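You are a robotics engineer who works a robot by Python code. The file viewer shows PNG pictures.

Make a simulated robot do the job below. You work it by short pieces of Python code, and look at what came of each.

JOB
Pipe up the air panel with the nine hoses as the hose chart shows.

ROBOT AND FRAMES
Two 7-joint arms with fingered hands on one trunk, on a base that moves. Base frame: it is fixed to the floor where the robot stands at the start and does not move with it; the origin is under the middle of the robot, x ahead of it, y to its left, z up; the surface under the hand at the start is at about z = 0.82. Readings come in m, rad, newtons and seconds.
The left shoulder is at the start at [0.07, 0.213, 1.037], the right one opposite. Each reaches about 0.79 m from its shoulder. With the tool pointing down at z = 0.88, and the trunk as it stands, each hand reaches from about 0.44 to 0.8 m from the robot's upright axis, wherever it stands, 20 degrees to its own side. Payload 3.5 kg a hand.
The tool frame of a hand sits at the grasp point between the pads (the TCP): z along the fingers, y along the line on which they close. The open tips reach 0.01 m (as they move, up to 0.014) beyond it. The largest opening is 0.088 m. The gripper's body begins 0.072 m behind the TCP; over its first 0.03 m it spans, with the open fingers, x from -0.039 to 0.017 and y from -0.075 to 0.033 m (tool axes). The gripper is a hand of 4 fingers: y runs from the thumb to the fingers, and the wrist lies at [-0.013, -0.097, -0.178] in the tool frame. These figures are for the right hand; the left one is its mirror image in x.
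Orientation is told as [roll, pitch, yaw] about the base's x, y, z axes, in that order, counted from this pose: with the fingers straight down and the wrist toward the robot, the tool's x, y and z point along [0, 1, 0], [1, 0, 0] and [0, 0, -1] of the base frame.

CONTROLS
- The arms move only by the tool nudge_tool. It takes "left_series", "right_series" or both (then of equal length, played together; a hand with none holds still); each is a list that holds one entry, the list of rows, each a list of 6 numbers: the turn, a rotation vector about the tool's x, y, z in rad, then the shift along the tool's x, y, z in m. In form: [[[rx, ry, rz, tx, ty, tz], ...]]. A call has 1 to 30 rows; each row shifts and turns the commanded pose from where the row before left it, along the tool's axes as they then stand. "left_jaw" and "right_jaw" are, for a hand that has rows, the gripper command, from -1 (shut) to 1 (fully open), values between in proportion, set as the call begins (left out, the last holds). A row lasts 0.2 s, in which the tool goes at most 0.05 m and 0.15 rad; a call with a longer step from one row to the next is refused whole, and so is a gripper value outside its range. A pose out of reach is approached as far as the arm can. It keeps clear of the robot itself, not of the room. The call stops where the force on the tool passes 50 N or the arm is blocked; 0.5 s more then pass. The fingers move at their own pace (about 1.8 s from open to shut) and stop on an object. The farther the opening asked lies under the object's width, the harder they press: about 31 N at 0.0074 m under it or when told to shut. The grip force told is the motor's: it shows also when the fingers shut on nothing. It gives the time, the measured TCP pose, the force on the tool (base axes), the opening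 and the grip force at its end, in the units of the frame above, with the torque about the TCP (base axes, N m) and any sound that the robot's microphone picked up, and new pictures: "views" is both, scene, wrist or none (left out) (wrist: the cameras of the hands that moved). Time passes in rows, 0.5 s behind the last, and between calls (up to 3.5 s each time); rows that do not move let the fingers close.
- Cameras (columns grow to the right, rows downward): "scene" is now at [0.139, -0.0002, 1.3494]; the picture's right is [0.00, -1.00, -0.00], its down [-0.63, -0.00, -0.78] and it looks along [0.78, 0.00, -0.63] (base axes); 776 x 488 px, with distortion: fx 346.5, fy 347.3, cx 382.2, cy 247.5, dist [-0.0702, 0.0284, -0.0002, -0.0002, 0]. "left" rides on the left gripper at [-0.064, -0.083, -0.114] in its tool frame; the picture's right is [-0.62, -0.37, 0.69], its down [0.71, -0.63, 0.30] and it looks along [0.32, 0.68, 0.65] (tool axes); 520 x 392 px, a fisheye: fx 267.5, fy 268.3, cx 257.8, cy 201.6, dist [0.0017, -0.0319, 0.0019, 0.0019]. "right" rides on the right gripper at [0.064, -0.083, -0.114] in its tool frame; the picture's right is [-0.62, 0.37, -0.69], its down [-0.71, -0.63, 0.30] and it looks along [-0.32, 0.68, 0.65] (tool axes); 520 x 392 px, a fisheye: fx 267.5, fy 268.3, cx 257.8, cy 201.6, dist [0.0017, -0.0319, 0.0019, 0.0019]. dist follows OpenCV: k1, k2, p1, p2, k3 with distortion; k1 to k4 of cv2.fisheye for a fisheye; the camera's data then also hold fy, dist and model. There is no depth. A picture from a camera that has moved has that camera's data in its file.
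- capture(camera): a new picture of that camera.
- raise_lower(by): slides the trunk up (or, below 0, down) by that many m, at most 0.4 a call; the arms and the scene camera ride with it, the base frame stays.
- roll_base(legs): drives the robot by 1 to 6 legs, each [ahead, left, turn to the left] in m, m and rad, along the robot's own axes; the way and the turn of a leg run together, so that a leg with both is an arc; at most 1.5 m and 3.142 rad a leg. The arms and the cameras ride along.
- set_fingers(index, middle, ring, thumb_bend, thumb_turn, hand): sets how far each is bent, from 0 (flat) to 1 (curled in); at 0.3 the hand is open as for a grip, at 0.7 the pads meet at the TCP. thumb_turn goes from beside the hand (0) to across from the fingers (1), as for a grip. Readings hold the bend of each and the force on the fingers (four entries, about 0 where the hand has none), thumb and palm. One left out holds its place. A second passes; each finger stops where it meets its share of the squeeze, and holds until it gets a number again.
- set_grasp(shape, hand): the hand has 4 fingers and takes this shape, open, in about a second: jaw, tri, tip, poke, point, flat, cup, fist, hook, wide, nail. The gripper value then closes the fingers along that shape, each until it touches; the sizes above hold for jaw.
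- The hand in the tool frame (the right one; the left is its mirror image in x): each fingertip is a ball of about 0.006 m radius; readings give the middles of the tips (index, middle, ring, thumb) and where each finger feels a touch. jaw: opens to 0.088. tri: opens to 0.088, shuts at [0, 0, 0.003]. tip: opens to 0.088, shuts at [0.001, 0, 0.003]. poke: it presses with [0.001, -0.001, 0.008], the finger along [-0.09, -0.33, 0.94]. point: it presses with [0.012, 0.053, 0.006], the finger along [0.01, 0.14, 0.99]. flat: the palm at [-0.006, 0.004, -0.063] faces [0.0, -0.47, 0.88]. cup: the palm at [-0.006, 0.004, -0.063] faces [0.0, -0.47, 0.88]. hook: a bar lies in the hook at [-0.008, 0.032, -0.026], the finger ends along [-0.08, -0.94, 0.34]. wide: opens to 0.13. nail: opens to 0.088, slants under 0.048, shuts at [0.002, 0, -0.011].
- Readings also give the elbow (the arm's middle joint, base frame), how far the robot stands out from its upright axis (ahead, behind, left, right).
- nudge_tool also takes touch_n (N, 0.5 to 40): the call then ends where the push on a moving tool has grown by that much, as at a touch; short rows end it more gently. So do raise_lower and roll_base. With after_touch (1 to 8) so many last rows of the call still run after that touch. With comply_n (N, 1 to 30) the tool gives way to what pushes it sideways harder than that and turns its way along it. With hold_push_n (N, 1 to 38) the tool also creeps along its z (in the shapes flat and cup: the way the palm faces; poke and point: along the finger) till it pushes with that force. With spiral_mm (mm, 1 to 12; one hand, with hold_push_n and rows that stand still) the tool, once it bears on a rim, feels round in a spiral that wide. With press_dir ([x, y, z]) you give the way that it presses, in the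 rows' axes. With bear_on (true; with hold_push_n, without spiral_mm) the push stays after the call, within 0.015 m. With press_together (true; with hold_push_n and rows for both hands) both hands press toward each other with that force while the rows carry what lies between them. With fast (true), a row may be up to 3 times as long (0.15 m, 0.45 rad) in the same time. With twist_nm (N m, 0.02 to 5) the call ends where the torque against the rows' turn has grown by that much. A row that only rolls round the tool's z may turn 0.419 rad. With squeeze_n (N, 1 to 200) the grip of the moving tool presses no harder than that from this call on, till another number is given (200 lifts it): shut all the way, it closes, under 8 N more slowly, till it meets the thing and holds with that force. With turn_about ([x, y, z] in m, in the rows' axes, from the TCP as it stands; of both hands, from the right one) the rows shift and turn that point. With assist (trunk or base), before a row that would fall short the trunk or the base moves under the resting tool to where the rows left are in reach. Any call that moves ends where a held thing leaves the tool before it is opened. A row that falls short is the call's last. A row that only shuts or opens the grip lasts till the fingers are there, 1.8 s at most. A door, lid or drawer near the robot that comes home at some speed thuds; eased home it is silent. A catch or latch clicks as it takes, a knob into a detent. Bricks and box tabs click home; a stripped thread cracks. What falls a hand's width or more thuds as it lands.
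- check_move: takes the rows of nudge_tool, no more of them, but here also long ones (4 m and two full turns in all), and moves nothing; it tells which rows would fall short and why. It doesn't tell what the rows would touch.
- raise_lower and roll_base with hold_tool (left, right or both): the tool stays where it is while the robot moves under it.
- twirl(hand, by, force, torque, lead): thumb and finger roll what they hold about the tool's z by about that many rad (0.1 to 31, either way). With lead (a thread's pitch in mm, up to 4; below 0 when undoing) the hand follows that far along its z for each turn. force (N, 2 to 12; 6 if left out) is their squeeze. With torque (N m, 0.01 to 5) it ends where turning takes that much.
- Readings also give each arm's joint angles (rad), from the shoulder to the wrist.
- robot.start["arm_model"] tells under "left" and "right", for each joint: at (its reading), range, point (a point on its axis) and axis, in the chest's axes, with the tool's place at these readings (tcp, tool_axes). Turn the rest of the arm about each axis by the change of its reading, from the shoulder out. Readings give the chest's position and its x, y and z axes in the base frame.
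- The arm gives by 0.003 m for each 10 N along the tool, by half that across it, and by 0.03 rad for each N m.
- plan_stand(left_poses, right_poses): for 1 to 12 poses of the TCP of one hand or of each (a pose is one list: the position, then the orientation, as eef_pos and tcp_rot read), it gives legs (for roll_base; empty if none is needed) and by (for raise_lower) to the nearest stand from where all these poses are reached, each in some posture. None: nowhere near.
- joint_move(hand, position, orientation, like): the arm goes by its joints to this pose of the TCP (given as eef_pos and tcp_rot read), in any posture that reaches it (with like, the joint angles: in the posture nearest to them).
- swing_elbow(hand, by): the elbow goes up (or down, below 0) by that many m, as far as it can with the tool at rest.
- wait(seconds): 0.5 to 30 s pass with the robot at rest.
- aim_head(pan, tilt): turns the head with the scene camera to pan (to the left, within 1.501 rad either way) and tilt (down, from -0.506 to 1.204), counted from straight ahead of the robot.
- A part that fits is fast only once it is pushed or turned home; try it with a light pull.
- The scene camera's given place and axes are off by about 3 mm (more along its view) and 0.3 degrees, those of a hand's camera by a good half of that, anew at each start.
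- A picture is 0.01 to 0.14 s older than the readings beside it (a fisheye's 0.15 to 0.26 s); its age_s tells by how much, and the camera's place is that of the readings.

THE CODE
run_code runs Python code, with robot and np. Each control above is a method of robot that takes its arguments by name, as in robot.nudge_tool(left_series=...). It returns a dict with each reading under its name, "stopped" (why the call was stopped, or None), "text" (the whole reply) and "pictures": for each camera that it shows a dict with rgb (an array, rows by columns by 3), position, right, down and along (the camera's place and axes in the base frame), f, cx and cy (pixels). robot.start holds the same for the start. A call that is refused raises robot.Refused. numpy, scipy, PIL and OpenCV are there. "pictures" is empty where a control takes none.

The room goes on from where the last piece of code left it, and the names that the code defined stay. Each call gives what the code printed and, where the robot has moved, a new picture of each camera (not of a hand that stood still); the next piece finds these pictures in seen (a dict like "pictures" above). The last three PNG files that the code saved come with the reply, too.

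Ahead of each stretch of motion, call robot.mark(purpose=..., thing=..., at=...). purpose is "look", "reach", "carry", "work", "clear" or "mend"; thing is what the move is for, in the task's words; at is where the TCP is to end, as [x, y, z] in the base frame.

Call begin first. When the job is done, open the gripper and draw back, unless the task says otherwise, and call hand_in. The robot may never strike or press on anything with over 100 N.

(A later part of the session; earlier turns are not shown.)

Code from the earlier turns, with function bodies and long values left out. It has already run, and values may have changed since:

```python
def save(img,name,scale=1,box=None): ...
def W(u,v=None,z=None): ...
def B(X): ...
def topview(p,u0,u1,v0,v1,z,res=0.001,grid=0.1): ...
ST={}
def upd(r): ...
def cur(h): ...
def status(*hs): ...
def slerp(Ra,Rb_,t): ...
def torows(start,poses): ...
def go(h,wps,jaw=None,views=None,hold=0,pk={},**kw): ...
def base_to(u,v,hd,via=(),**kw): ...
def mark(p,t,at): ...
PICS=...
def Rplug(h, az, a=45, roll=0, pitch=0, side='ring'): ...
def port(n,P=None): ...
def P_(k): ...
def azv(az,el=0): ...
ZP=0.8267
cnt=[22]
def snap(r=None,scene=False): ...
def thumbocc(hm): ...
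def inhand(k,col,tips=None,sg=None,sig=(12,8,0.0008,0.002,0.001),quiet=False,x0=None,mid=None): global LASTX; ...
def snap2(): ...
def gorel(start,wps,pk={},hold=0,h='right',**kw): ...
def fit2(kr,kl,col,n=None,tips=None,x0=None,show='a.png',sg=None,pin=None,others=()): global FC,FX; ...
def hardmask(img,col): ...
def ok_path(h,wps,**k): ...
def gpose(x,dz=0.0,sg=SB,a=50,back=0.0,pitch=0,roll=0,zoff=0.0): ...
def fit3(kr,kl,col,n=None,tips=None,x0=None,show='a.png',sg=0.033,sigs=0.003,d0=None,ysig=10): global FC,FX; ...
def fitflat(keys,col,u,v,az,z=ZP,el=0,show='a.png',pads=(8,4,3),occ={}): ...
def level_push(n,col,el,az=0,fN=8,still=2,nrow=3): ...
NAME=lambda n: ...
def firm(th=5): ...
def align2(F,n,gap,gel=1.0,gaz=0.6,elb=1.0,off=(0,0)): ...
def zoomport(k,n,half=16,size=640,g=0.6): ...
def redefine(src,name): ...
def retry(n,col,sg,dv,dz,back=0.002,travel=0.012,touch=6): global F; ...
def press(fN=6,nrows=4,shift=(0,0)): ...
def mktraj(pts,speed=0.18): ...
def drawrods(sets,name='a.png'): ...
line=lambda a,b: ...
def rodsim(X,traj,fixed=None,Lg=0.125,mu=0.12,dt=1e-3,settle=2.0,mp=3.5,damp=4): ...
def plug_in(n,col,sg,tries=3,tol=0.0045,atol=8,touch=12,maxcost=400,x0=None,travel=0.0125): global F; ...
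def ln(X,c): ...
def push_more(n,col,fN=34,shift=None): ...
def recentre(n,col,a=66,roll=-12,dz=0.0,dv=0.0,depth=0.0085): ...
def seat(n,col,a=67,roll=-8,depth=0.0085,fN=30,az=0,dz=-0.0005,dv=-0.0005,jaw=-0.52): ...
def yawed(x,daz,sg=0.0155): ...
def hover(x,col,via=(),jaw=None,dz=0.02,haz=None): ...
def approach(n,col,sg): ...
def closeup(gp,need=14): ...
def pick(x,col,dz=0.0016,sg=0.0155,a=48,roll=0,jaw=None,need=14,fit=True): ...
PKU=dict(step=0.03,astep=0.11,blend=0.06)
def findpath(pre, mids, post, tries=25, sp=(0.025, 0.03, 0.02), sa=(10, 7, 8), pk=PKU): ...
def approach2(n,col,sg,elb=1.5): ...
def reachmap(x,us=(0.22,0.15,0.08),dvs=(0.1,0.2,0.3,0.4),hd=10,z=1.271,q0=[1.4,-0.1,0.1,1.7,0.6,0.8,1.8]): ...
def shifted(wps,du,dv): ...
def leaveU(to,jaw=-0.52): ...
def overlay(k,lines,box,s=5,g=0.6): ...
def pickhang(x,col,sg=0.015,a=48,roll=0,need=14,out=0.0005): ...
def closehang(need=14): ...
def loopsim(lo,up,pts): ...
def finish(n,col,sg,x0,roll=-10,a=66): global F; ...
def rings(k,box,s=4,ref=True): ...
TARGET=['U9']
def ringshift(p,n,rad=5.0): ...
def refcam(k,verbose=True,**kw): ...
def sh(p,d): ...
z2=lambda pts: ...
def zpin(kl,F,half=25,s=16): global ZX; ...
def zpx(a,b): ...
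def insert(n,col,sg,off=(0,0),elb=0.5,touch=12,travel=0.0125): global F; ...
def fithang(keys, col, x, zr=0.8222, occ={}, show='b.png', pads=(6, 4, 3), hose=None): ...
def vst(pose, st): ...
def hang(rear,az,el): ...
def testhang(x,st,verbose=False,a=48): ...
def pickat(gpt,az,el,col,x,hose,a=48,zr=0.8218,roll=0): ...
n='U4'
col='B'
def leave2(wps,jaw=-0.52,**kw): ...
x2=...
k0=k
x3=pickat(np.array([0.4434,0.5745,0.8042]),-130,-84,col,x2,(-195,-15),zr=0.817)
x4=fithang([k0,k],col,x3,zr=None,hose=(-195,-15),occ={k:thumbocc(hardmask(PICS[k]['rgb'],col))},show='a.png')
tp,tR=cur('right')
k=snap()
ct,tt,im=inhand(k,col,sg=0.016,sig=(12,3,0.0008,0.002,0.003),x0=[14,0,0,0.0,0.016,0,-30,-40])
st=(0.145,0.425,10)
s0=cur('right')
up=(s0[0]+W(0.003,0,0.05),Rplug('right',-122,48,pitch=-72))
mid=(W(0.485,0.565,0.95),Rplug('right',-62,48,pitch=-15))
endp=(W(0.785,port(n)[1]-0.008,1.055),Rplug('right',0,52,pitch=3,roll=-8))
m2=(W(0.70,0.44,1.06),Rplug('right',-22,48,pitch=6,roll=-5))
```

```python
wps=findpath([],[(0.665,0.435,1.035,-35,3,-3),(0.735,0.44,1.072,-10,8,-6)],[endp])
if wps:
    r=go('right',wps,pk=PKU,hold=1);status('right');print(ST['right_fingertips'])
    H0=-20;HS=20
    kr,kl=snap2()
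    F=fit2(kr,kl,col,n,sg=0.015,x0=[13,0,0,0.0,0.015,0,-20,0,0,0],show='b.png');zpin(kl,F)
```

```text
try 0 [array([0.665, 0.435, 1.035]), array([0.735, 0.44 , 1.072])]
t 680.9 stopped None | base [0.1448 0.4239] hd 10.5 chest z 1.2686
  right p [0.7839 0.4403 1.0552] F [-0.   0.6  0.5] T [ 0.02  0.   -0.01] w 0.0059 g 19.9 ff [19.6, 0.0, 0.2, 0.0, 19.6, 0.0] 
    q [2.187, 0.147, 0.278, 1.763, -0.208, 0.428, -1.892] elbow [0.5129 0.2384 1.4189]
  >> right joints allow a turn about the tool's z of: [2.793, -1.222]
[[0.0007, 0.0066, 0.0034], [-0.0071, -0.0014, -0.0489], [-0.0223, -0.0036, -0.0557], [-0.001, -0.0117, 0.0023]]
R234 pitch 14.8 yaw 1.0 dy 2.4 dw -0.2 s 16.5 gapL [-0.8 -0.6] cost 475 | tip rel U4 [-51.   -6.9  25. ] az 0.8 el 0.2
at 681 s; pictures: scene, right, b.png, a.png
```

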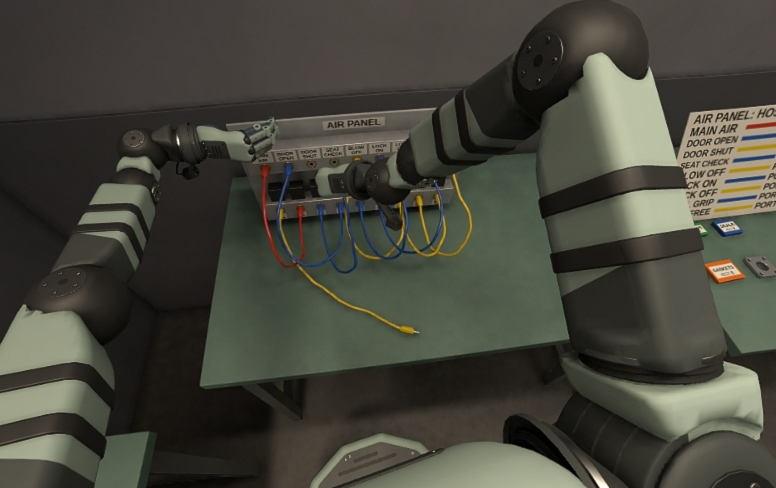

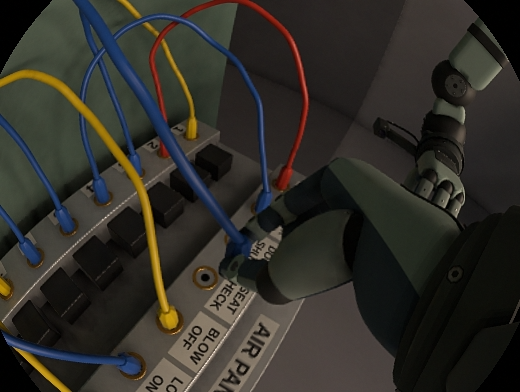

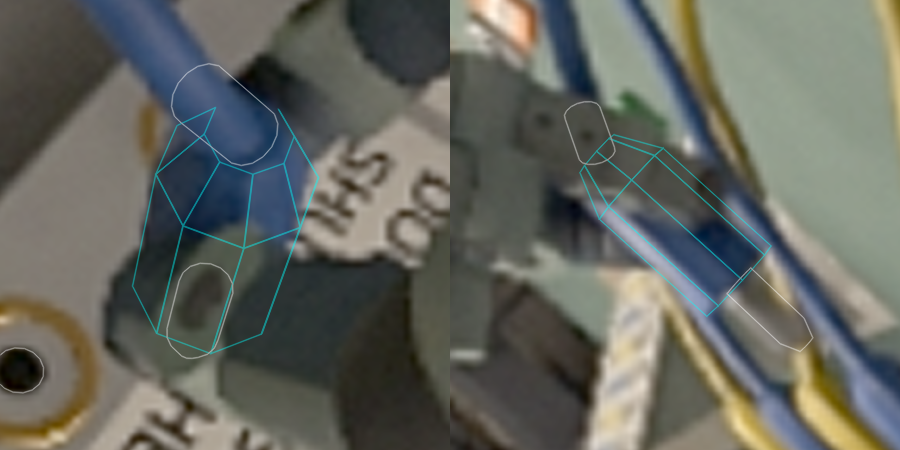

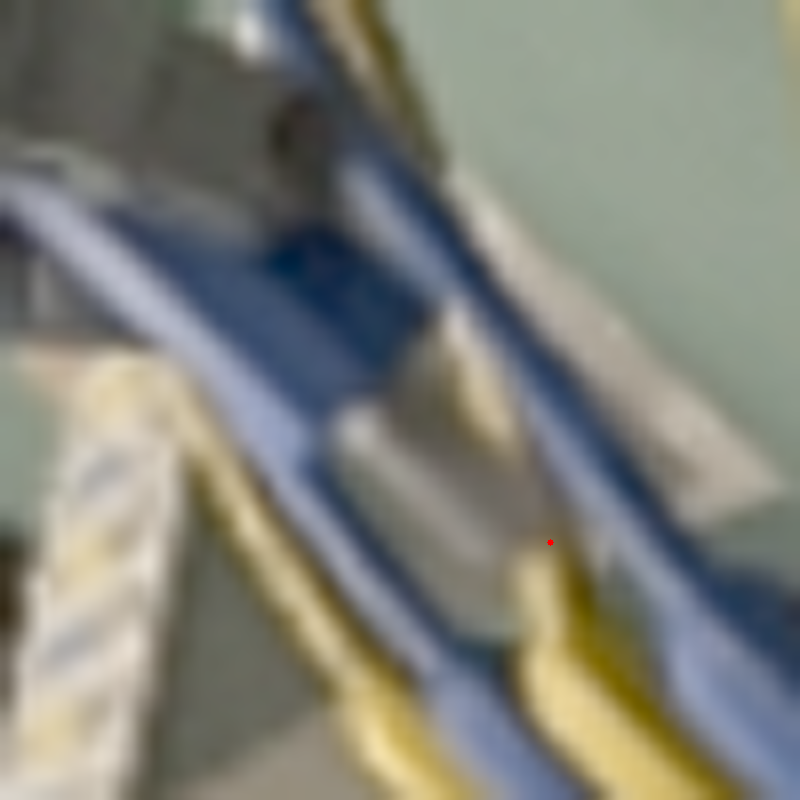

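```python
sg=0.0158
F=fit2(kr,kl,col,n,show=None,sg=sg,x0=FX,pin=zpx(534,538))
mark('carry','blue hose plug into SEAT CHECK',W(port(n)+[-0.02,0,0.003]))
w=align2(F,n,0.0078,elb=0,gaz=0.6,off=(0.0003,0.0005))
r=gorel(F['tool'],[(w[0]+W(-0.018,0,0.004),w[1]),w],pk=dict(step=0.022,blend=0.015),hold=2);status('right')
kr,kl=snap2();F=fit2(kr,kl,col,n,show='b.png',sg=sg,x0=FX);zpin(kl,F)
```

```text
R234 pitch 14.7 yaw 1.0 dy 2.3 dw -0.3 s 16.4 gapL [-0.7 -0.6] cost 481 | tip rel U4 [-51.1  -7.1  25. ] az 0.7 el 0.3
t 682.2 stopped None | base [0.1449 0.4239] hd 10.5 chest z 1.2687
  right p [0.8256 0.4485 1.0316] F [ 0.7 -0.2 -0.1] T [0.01 0.01 0.02] w 0.0059 g 20.0 ff [19.5, 0.1, 0.1, 0.0, 19.6, 0.0] 
    q [2.046, 0.117, 0.288, 1.527, -0.204, 0.339, -1.874] elbow [0.5279 0.25   1.3779]
  >> right joints allow a turn about the tool's z of: [3.665, -1.396]
R235 pitch 12.4 yaw -0.2 dy 1.6 dw -0.3 s 15.7 gapL [-0.5  0.3] cost 108 | tip rel U4 [-9.6  0.3  2.4] az -0.6 el 2.6
at 682 s; pictures: scene, right, b.png, a.png
```

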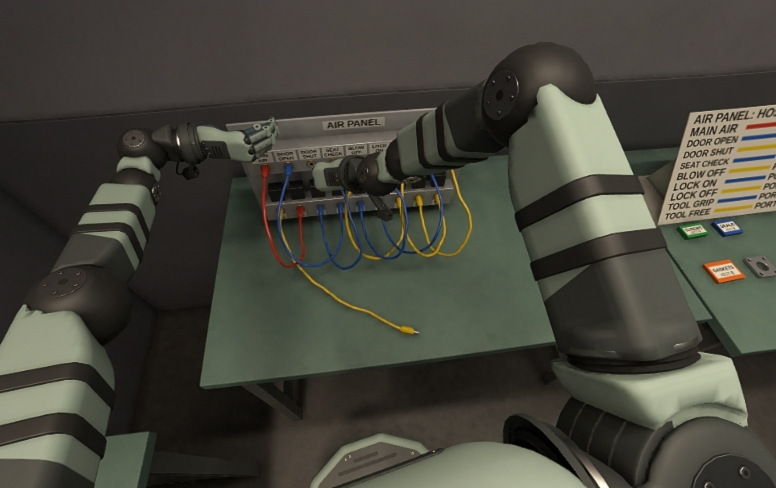

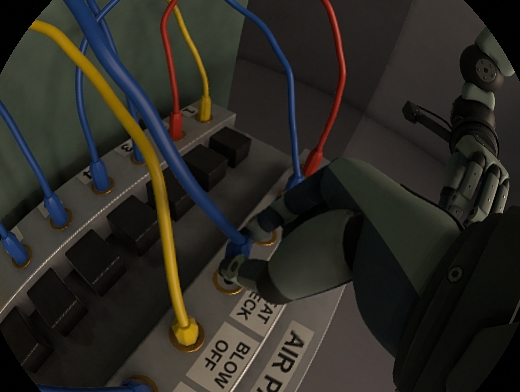

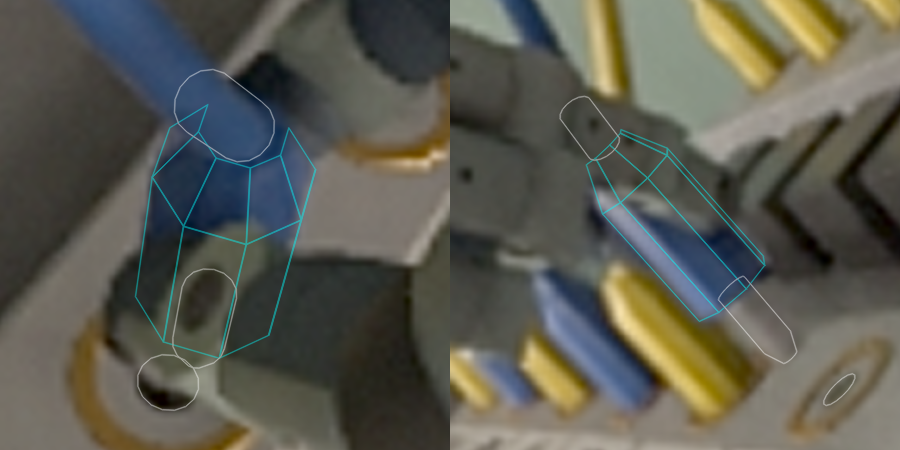

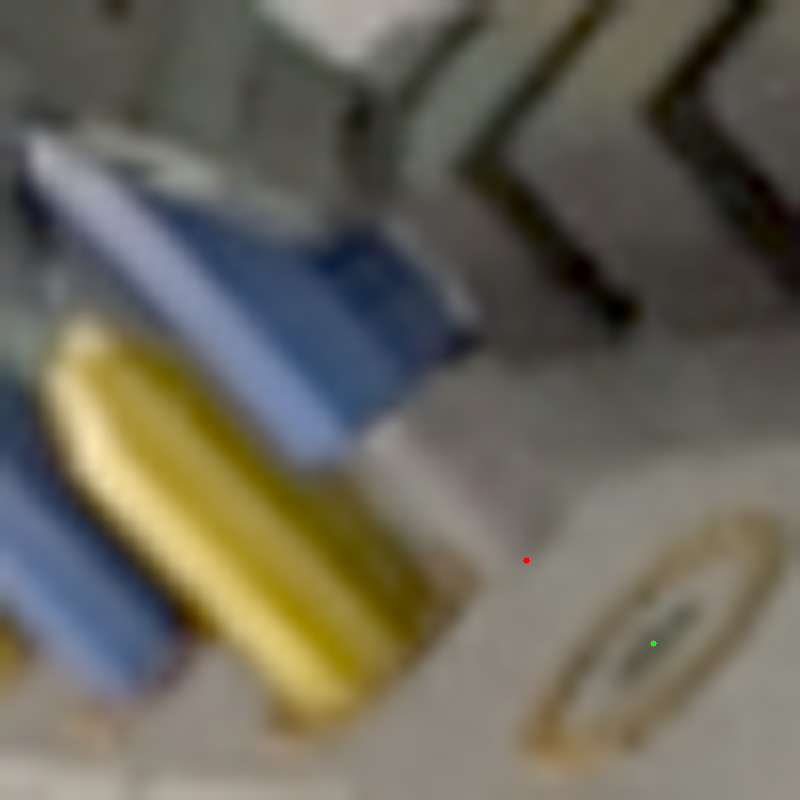

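```python
F=fit2(kr,kl,col,n,show=None,sg=sg,x0=FX,pin=zpx(530,552))
mark('work','push the blue hose plug into SEAT CHECK',W(port(n)+[-0.02,0,0.003]))
dp=insert(n,col,0.0158,off=(0.0,0.0),elb=0.3);print(dp)
```

```text
R235 pitch 12.9 yaw -0.2 dy 1.7 dw -0.2 s 15.8 gapL [-0.5  0.3] cost 109 | tip rel U4 [-9.6  0.3  2.1] az -0.7 el 2.0
t 684.0 stopped None | base [0.1448 0.4239] hd 10.5 chest z 1.2698
  right p [0.845  0.4486 1.0315] F [-5.9  0.5  1.5] T [-0.04  0.05  0.01] w 0.005 g 20.1 ff [21.0, 0.0, 0.0, 0.1, 20.4, 0.0] 
    q [2.002, 0.115, 0.286, 1.389, -0.211, 0.194, -1.843] elbow [0.5325 0.2511 1.366 ]
  >> right joints allow a turn about the tool's z of: [3.316, -1.745]
R236 pitch 11.3 yaw -0.2 dy 1.1 dw -0.0 s 15.1 gapL [-0.3  0.4] cost 77 | tip rel U4 [ 7.1  0.2 -0.7] az 0.1 el 0.9
L236 U4 depth 7.2 dz -0.4 cost 8
0.007156079175574482
at 684 s; pictures: scene, right, c.png, b.png
```

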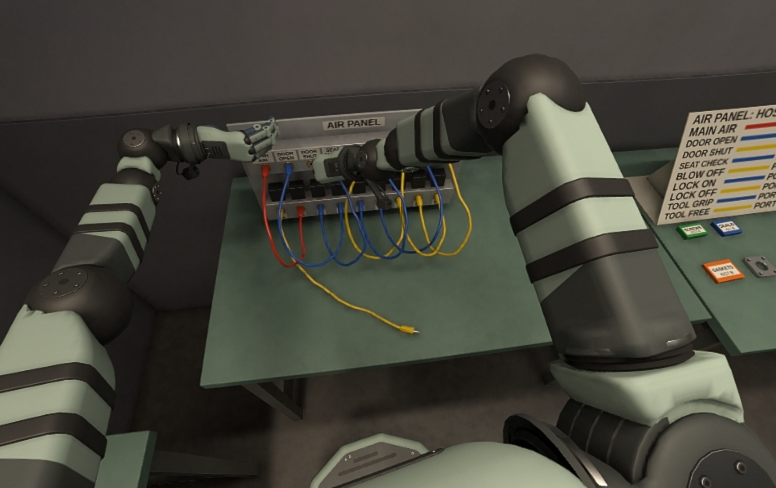

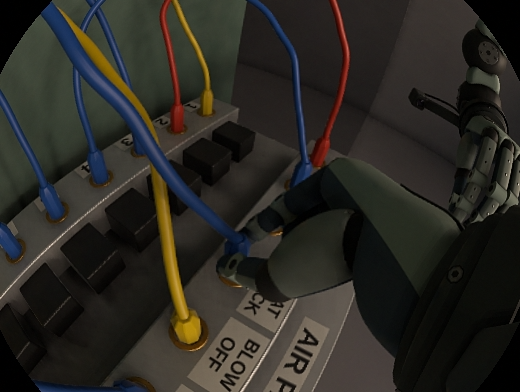

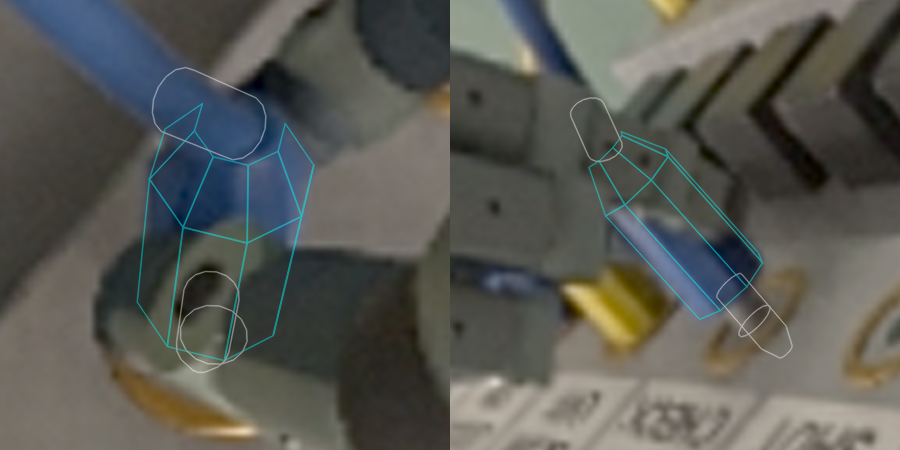

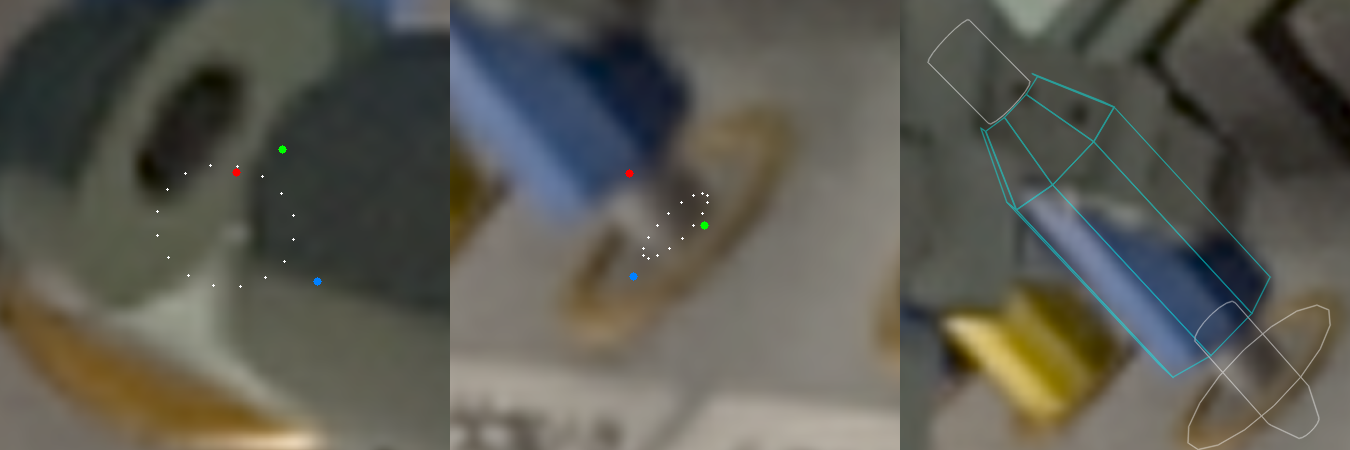

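```python
ok=seat(n,col,roll=-10,a=66);print(ok)
```

```text
regrip err [ 0.0026 -0.     -0.002 ] None
L237 U4 depth 7.2 dz 0.1 cost 9
w 0.0018 [3.4, 0.0, 0.1, 0.0, 3.5, 0.0] [[0.0009, 0.0058, 0.0051], None, None, [0.0004, -0.0027, 0.0047]] err [ 0.0026 -0.001   0.0006] [-1.7196 -0.6107  1.1   ]
t 688.8 stopped None | base [0.1445 0.4239] hd 10.5 chest z 1.2706
  right p [0.8319 0.4502 1.0302] F [-29.1  -1.9   2.4] T [-0.02  0.07 -0.04] w 0.0017 g 5.0 ff [11.8, 0.1, 0.0, 0.0, 17.4, 0.1] 
    q [1.967, 0.093, 0.237, 1.487, -0.312, 0.485, -2.039] elbow [0.5348 0.2574 1.3591]
  >> right joints allow a turn about the tool's z of: [4.712, -1.222]
[ 0.0032  0.0022 -0.0001] [[0.0018, 0.008, 0.0044], [-0.0076, -0.0029, -0.0425], [-0.0209, -0.0068, -0.0489], [0.0029, -0.0076, 0.0028]]
L238 U4 depth 8.5 dz -0.7 cost 11
False
at 689 s; pictures: scene, right, left, c.png, b.png
```

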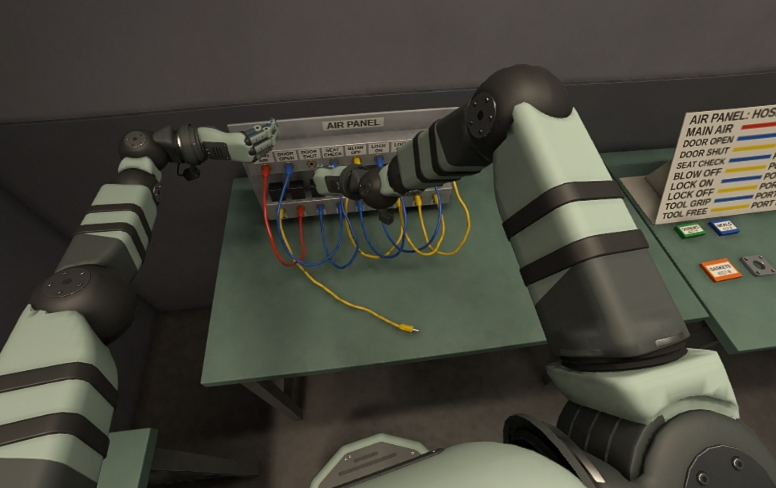

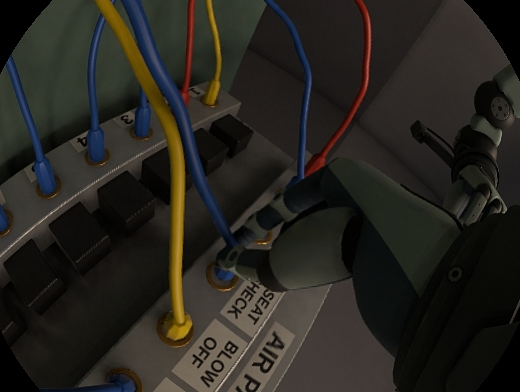

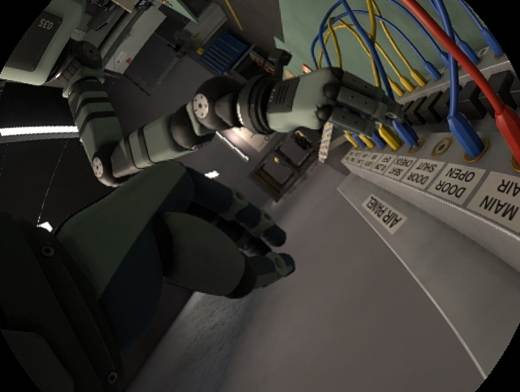

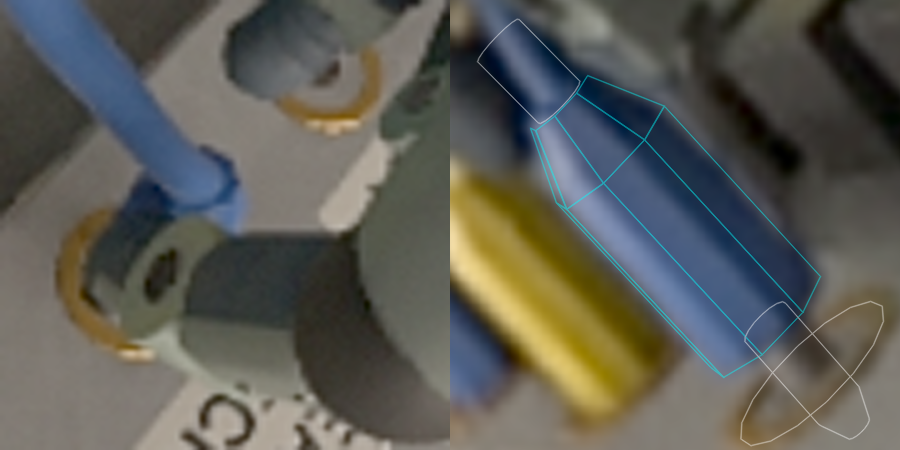

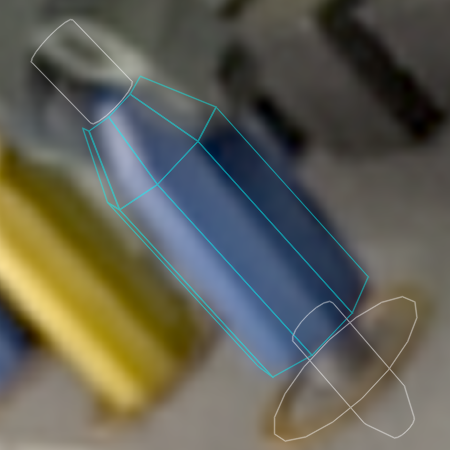

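```python
ok=push_more(n,col,fN=35,shift=(-0.0018,0.0003));print(ok)
```

```text
t 689.8 stopped None | base [0.1448 0.4239] hd 10.5 chest z 1.2706
  right p [0.8364 0.4491 1.0303] F [-32.2  -2.1   1.4] T [-0.05  0.14  0.  ] w 0.002 g 4.8 ff [15.4, 0.0, 0.0, 0.0, 19.2, 0.0] 
    q [1.965, 0.094, 0.234, 1.471, -0.316, 0.466, -2.035] elbow [0.5349 0.2554 1.3603]
  >> right joints allow a turn about the tool's z of: [4.712, -1.222]
[ 0.0045 -0.0011  0.0001]
L239 U4 depth 9.1 dz -0.9 cost 9
False
at 690 s; pictures: scene, right, b.png
```

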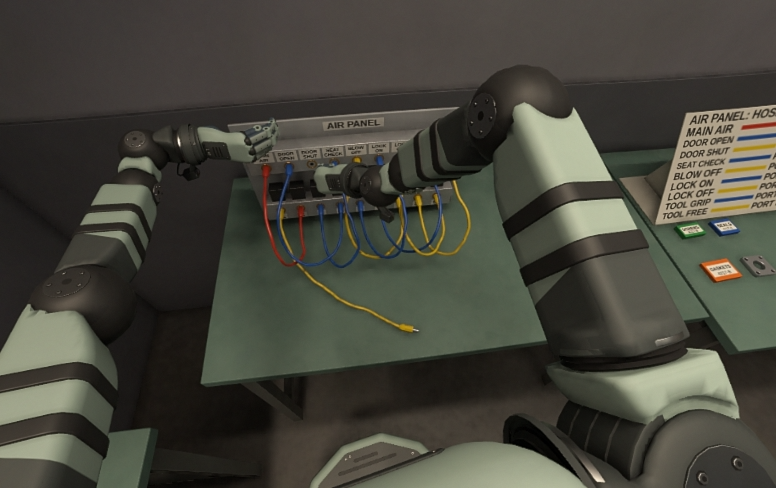

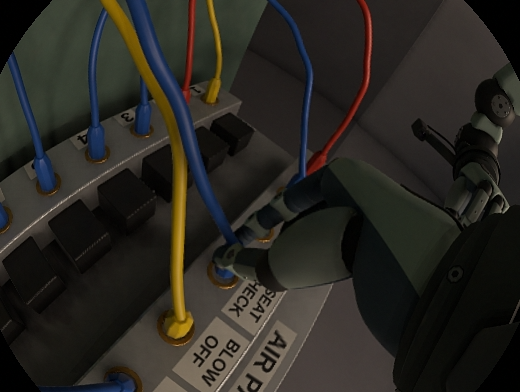

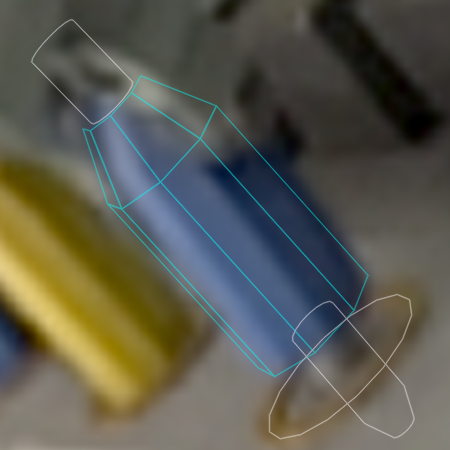

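```python
print(ST['right_fingertips'])
ok=push_more(n,col,fN=35,shift=(-0.0022,0.0008));print(ok,ST['right_fingertips'])
```

```text
[[0.0017, 0.0097, 0.004], [-0.0076, -0.0029, -0.0425], [-0.0209, -0.0068, -0.0489], [0.0055, -0.0089, 0.0027]]
t 691.2 stopped None | base [0.1447 0.4239] hd 10.5 chest z 1.2699
  right p [0.8575 0.445  1.0321] F [-13.8   2.3  -0.8] T [0.02 0.07 0.08] w 0.001 g 11.9 ff [18.5, 0.0, 0.0, 0.0, 15.3, 0.0] 
    q [1.941, 0.096, 0.223, 1.391, -0.328, 0.424, -2.03] elbow [0.5404 0.2543 1.3487]
  >> right joints allow a turn about the tool's z of: [3.84, -1.222]
[ 0.0211 -0.0041  0.0018]
L240 U4 depth 8.7 dz 2.2 cost 71
False [[0.0004, 0.0112, 0.0035], [-0.0068, -0.0025, -0.044], [-0.0206, -0.0061, -0.049], [0.0014, -0.0095, 0.0037]]
at 691 s; pictures: scene, right, left, b.png
```

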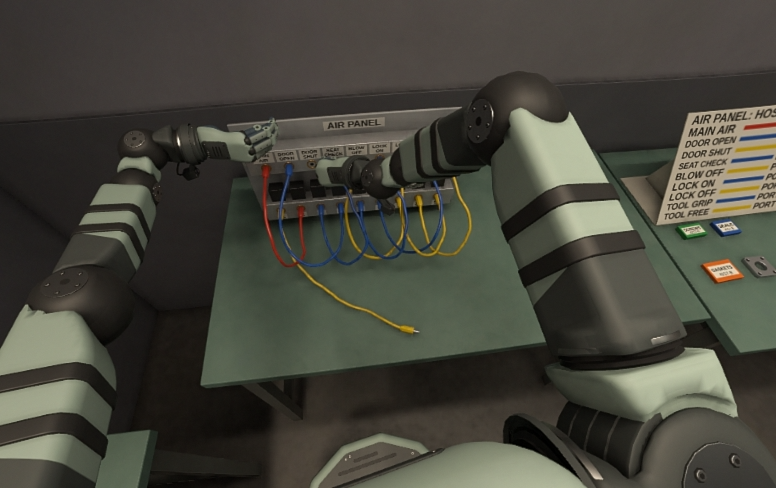

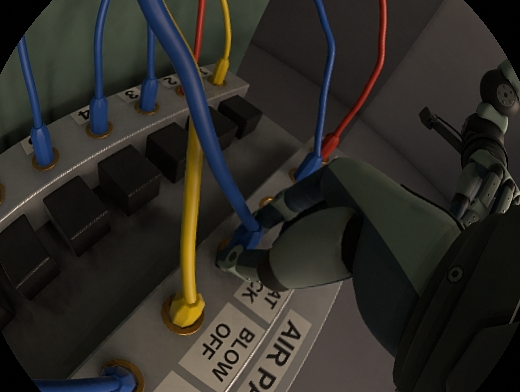

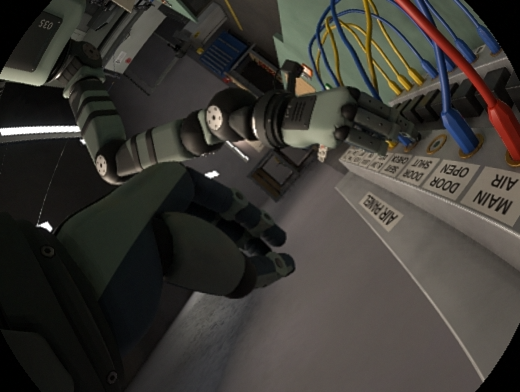

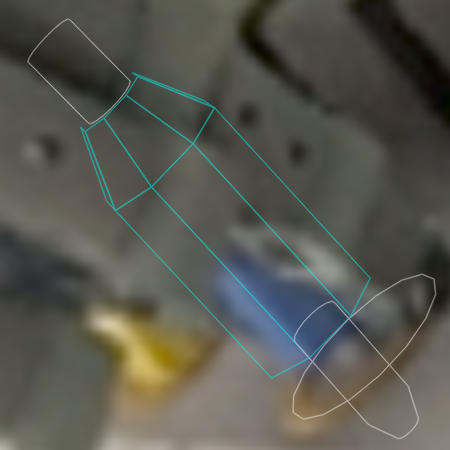

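```python
mark('mend','push the blue hose plug home in SEAT CHECK',W(port(n)+[-0.032,0,0.001]))
ok=seat(n,col,roll=-10,a=66,dv=-0.0012,dz=-0.0004);print(ok)
```

```text
regrip err [ 0.0041 -0.0012  0.0001] None
regrip err [0.0009 0.0005 0.0006]
L241 U4 depth 9.9 dz 0.7 cost 14
w 0.0001 [0.0, 0.1, 0.0, 0.0, 0.0, 0.0] [[0.0008, 0.0099, 0.006], None, None, [0.0018, -0.006, 0.0038]] err [-0.0011  0.0002 -0.0007] [-2.8268 -0.0967  0.6   ]
t 698.0 stopped None | base [0.1447 0.4239] hd 10.5 chest z 1.2703
  right p [0.837  0.4482 1.0271] F [-21.1  -2.3  -0.1] T [-0.02  0.03 -0.07] w 0.0001 g 31.3 ff [9.0, 0.0, 0.0, 0.0, 9.4, 0.1] 
    q [1.967, 0.079, 0.218, 1.478, -0.325, 0.487, -2.025] elbow [0.5328 0.2583 1.3563]
  >> right joints allow a turn about the tool's z of: [4.712, -1.222]
  >> heard: snap
[ 0.012  -0.0001 -0.0025] [[0.0021, 0.004, 0.0045], [-0.0079, -0.0017, -0.0487], [-0.0203, -0.0042, -0.0547], [0.0013, -0.0093, 0.0031]]
L242 U4 depth 13.1 dz 0.8 cost 8
True
at 698 s; pictures: scene, right, c.png, b.png
```

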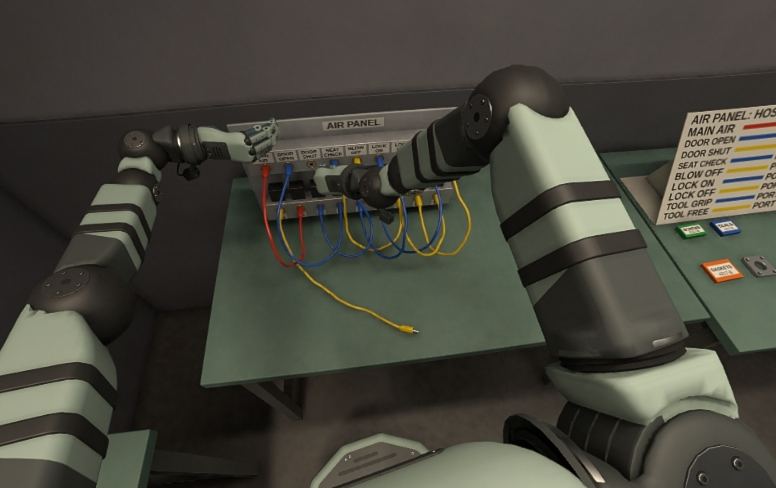

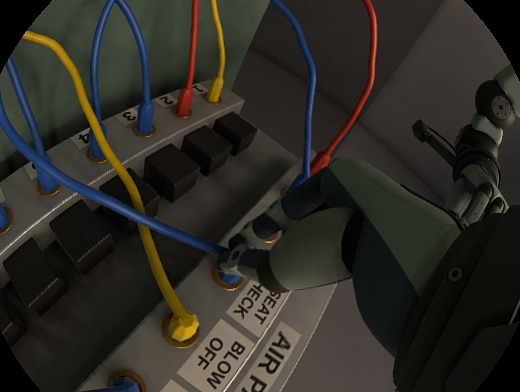

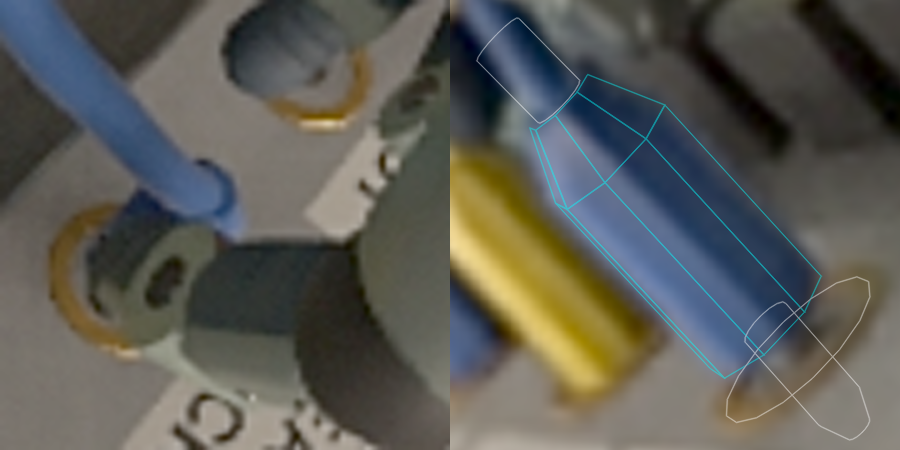

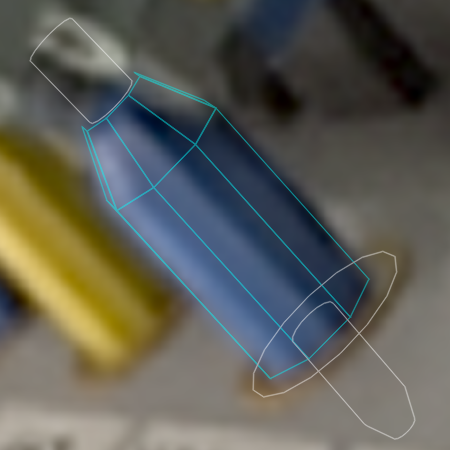

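```python
n='U3';col='Y';TARGET[0]=n
k=snap(scene=True);ks='S%d'%cnt[0]
x=fitflat([ks],col,0.538,0.315,-112)
st=(0.145,0.475,10)
s0=cur('right');p=B(s0[0])
a1=(W(0.785,p[1]-0.008,1.085),slerp(s0[1],Rplug('right',-15,48),0.5))
a2=(W(0.68,0.37,1.07),Rplug('right',-45,48))
a3=(W(0.545,0.28,0.91),Rplug('right',x[2]+6,48))
hv=gpose(x,dz=0.0206,sg=0.0155,a=48);gp=gpose(x,sg=0.0155,a=48)
print(ok_path('right',[a1,a2,a3],step=0.035,blend=0.03),ok_path('right',[a1,a2,a3,vst(hv,st),vst(gp,st)],step=0.04,blend=0.02))
```

```text
plug [   0.5397    0.3146 -111.6638   -7.083     1.3697] cost 13
True True
at 698 s; pictures: scene, a.png
```

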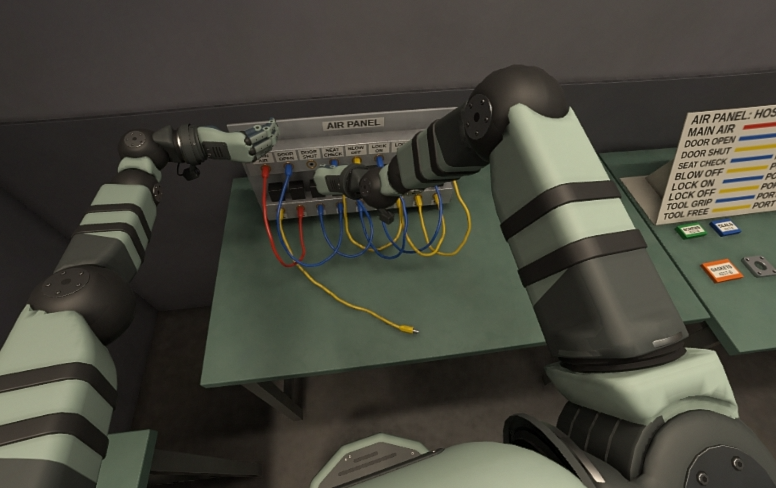

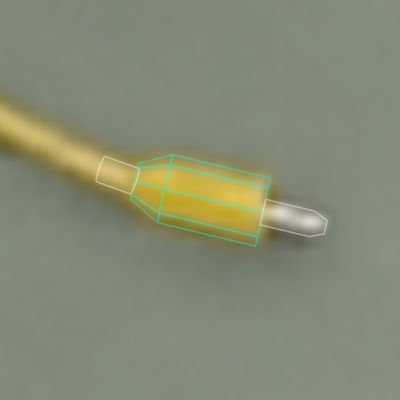

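```python
mark('clear','blue hose plug in SEAT CHECK',a3[0])
r=leave2([a1,a2,a3]);status('right')
if not r['stopped']:
    mark('reach','free plug of the yellow hose from port 1',gp[0])
    r=base_to(*st);status('right')
    k=snap(r,scene=True)
    x1=fitflat([k],col,*x[:3])
```

```text
t 703.1 stopped None | base [0.1449 0.4239] hd 10.5 chest z 1.2713
  right p [0.5485 0.2801 0.9114] F [-0.2 -0.   0.8] T [0.01 0.   0.  ] w 0.0239 g 0.0 ff [0.0, 0.0, 0.0, 0.0, 0.0, 0.0] 
    q [1.712, -0.394, 0.466, 1.812, 1.41, -0.073, 0.665] elbow [0.4958 0.3987 1.2856]
  >> right joints allow a turn about the tool's z of: [0.0, -4.014]
t 704.6 stopped None | base [0.1486 0.4737] hd 9.9 chest z 1.2712
  right p [0.5481 0.329  0.91  ] F [ 1.   0.1 -0.4] T [ 0.01  0.01 -0.01] w 0.0239 g 0.1 ff [0.0, 0.0, 0.0, 0.0, 0.0, 0.0] 
    q [1.71, -0.396, 0.468, 1.81, 1.41, -0.073, 0.665] elbow [0.4945 0.446  1.2841]
plug [   0.5401    0.3162 -110.8649   -4.3269   -6.7558] cost 29
at 705 s; pictures: scene, right, left, a.png
```

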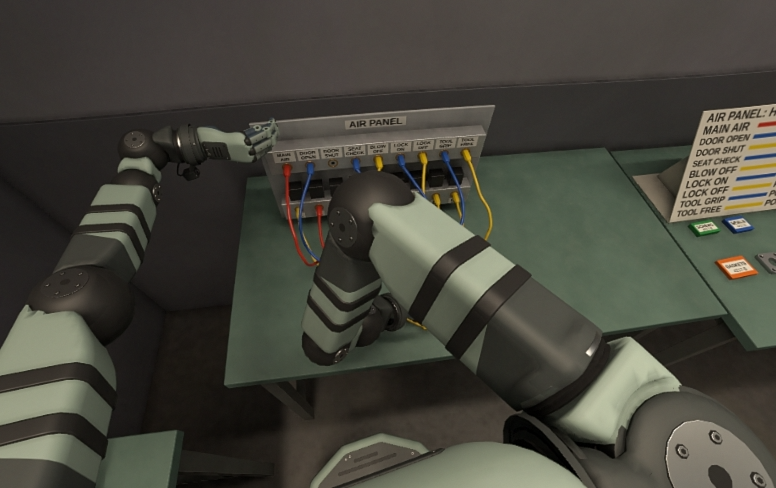

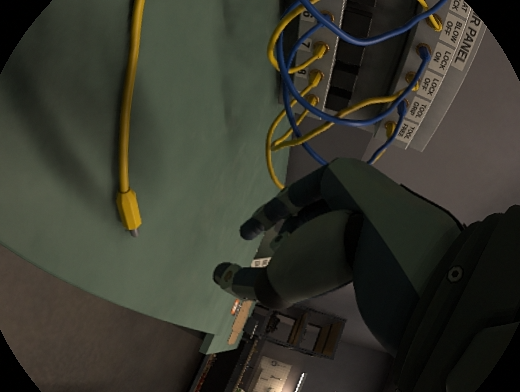

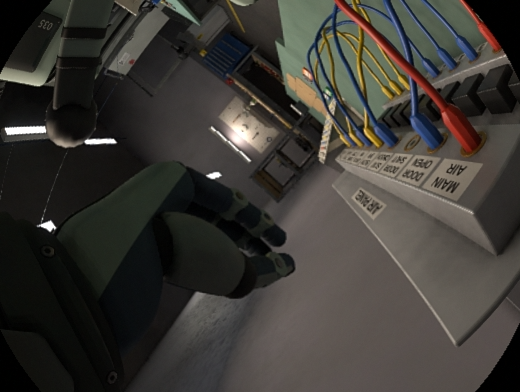

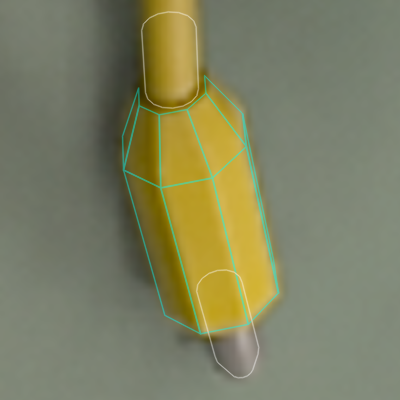

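```python
x2=hover(x1,col);print(x2)
```

```text
t 705.9 stopped None | base [0.1487 0.4735] hd 9.9 chest z 1.2728
  right p [0.5456 0.3306 0.85  ] F [ 0.6  0.  -0.2] T [-0.01  0.02 -0.02] w 0.0239 g 0.1 ff [0.1, 0.0, 0.0, 0.1, 0.0, 0.0] 
    q [1.485, -0.414, 0.363, 1.51, 1.4, -0.101, 0.595] elbow [0.4866 0.4459 1.2208]
  >> right joints allow a turn about the tool's z of: [0.0, -4.014]
plug [   0.54      0.3171 -110.5314  -15.6108    4.7869] cost 53
[   0.54      0.3171 -110.6981    0.8267    0.      -15.6108    4.7869]
at 706 s; pictures: scene, right, b.png
```

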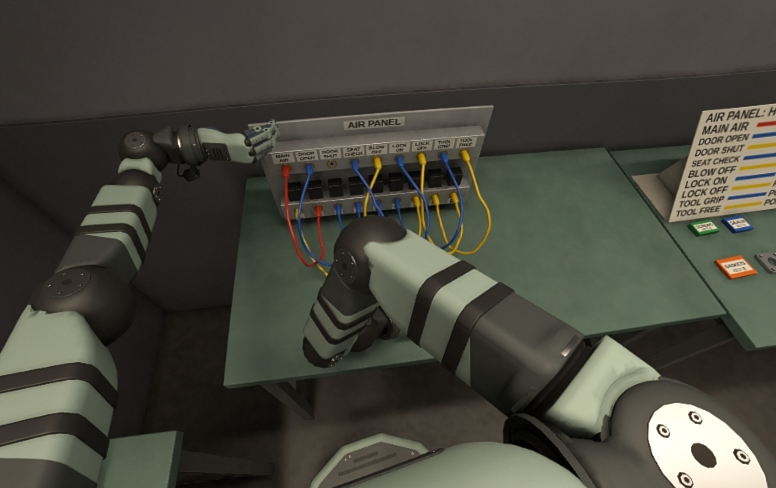

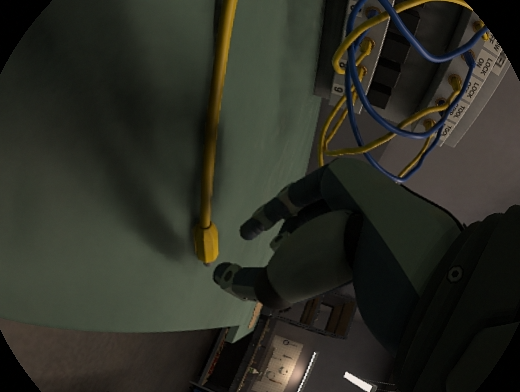

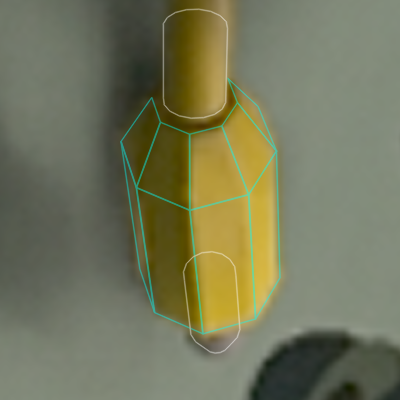

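```python
x2[:2]=[0.5396,0.3157]
gp=gpose(x2,sg=0.015,a=48,zoff=0.0022)
print(ok_path('right',[gp],step=0.009))
ok=pick(x2,col,sg=0.015);print(ok)
```

```text
True
aim err [-0.0006  0.     -0.0011] F [-0.267   0.3588 -0.5   ] [0.0, 0.0, 0.1, 0.0, 0.0, 0.1] up 0.0011
  g 10.2 [1.1, 0.0, 0.0, 0.0, 1.3, 0.0]
  g 20.1 [18.0, 0.0, 0.0, 0.0, 18.1, 0.0]
t 708.8 stopped None | base [0.1487 0.4735] hd 9.9 chest z 1.2694
  right p [0.5459 0.3322 0.8323] F [ 0.8  0.6 -0.3] T [ 0.    0.03 -0.02] w 0.0101 g 20.1 ff [18.0, 0.0, 0.0, 0.0, 18.1, 0.0] 
    q [1.426, -0.415, 0.346, 1.44, 1.407, -0.08, 0.569] elbow [0.4871 0.4461 1.2012]
  >> right joints allow a turn about the tool's z of: [0.0, -3.665]
[[0.0004, 0.0104, 0.0029], [-0.0066, -0.0035, -0.0449], [-0.0214, -0.006, -0.0509], [-0.0002, -0.0098, 0.0018]] [[0.0006, 0.0076, 0.0029], None, None, [-0.0001, -0.0062, 0.0026]]
R246 pitch 9.0 yaw -3.8 dy 0.9 dw 3.2 s 16.5 roll 3 hose -12 -5 cost 87 sd [1.  1.8] tip [-17.4  -0.8  27.4]
True
at 709 s; pictures: scene, right, a.png
```

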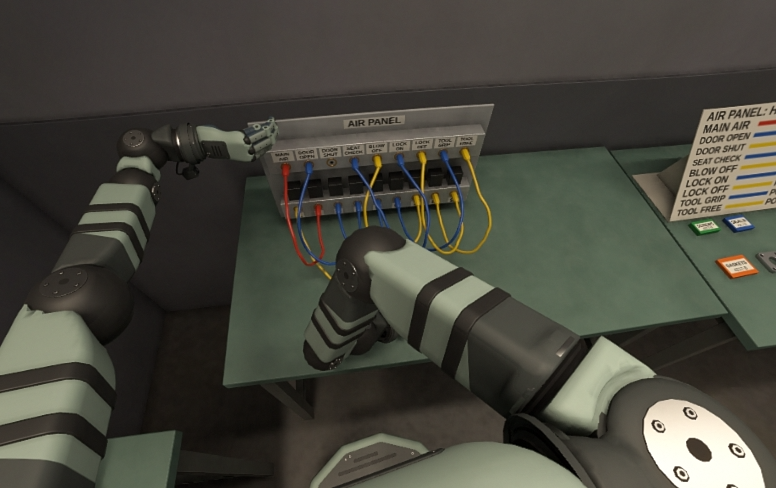

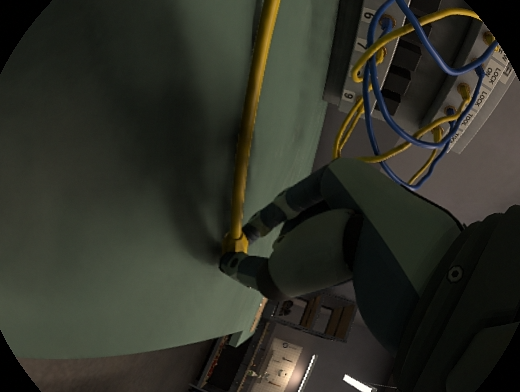

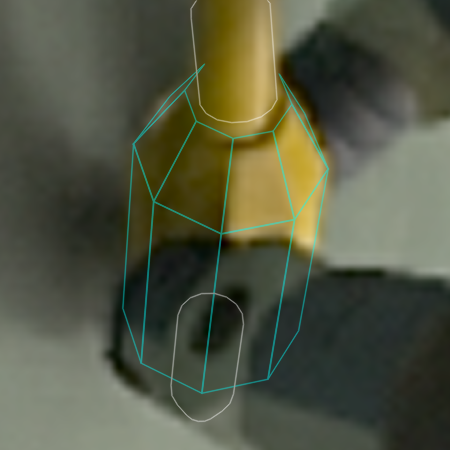

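```python
s0=cur('right')
mark('carry','free plug of the yellow hose from port 1 to DOOR SHUT',W(port(n)+[-0.02,0,0.005]))
up=(s0[0]+W(0.002,0.003,0.035),s0[1])
endp=(W(0.785,port(n)[1]-0.008,1.058),Rplug('right',0,48,pitch=3,roll=-8))
wps=findpath([up],[(0.575,0.38,0.935,-80,0,0),(0.645,0.45,1.035,-38,3,-3),(0.735,0.487,1.078,-8,5,-6)],[endp],tries=50,sp=(0.015,0.02,0.012))
if wps:
    r=go('right',wps,pk=PKU,hold=1);status('right');print(ST['right_fingertips'])
    H0=-10;HS=15
    kr,kl=snap2()
    F=fit2(kr,kl,col,n,sg=0.0165,x0=[8,0,0,0.002,0.0165,0,-12,0,0,0],show='b.png');zpin(kl,F)
```

```text
try 3 [array([0.582, 0.38 , 0.926]), array([0.632, 0.43 , 1.033]), array([0.737, 0.499, 1.066])]
STOPPED stopped in row 20 (right hand): the held thing left the tool; the commanded pose is now the measured one
t 713.3 stopped stopped in row 20 (right hand): the held thing left the tool; the commanded pose is now the measured one | base [0.1486 0.4736] hd 9.9 chest z 1.2706
  right p [0.678  0.4562 1.0473] F [-0.4 -0.8  0.8] T [-0.01 -0.    0.01] w 0.0001 g 0.0 ff [0.0, 0.0, 0.0, 0.0, 0.0, 0.0] 
    q [2.327, -0.061, 0.304, 2.22, 0.122, 0.941, -1.236] elbow [0.4786 0.3428 1.4536]
  >> right joints allow a turn about the tool's z of: [0.175, -1.047]
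  >> heard: thud
  >> stopped in row 20 (right hand): the held thing left the tool; the commanded pose is now the measured one
[[0.0011, 0.006, 0.0044], [-0.0075, -0.0024, -0.04], [-0.0208, -0.006, -0.0471], [-0.0014, -0.0051, 0.0021]]
Traceback (most recent call last):
  File "code273", line 10, in <module>
    F=fit2(kr,kl,col,n,sg=0.0165,x0=[8,0,0,0.002,0.0165,0,-12,0,0,0],show='b.png');zpin(kl,F)
  File "code47", line 7, in thumbocc
    big=lab==(1+np.argmax(st[1:,4]));cols=np.nonzero(big.any(0))[0]
                ~~~~~~~~~^^^^^^^^^^
ValueError: attempt to get argmax of an empty sequence
at 713 s; pictures: scene, right
```

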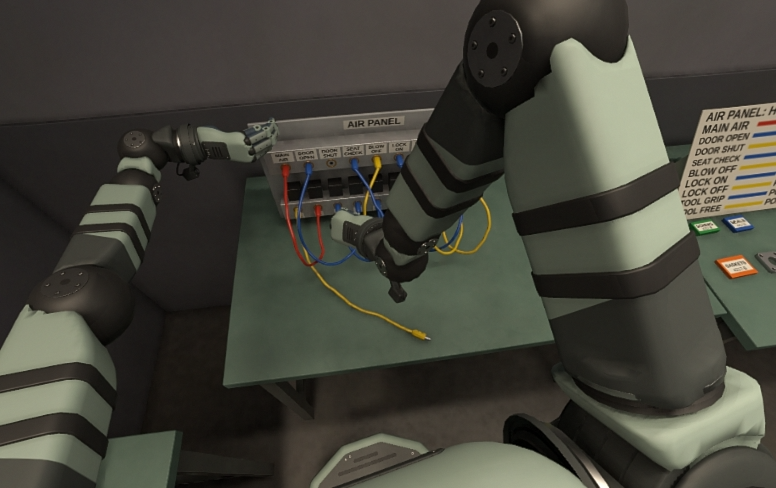

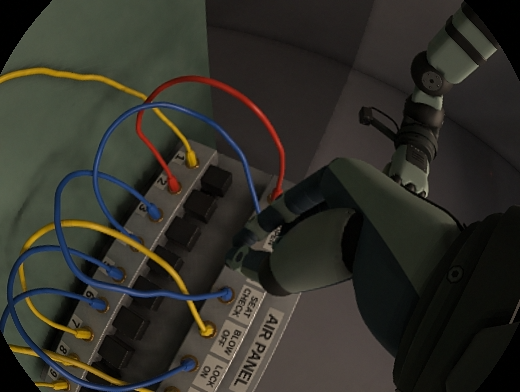

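```python
k=snap(scene=True);ks='S%d'%cnt[0]
save(topview(P_(ks),0.44,0.95,0.1,0.7,0.826),'b.png')
x=fitflat([ks],col,0.53,0.315,-122,pads=(14,8,4,3))
print(ZP)
```

```text
plug [   0.5235    0.3386 -121.9643    2.4348    1.1093] cost 13
0.8267
at 713 s; pictures: b.png, a.png
```

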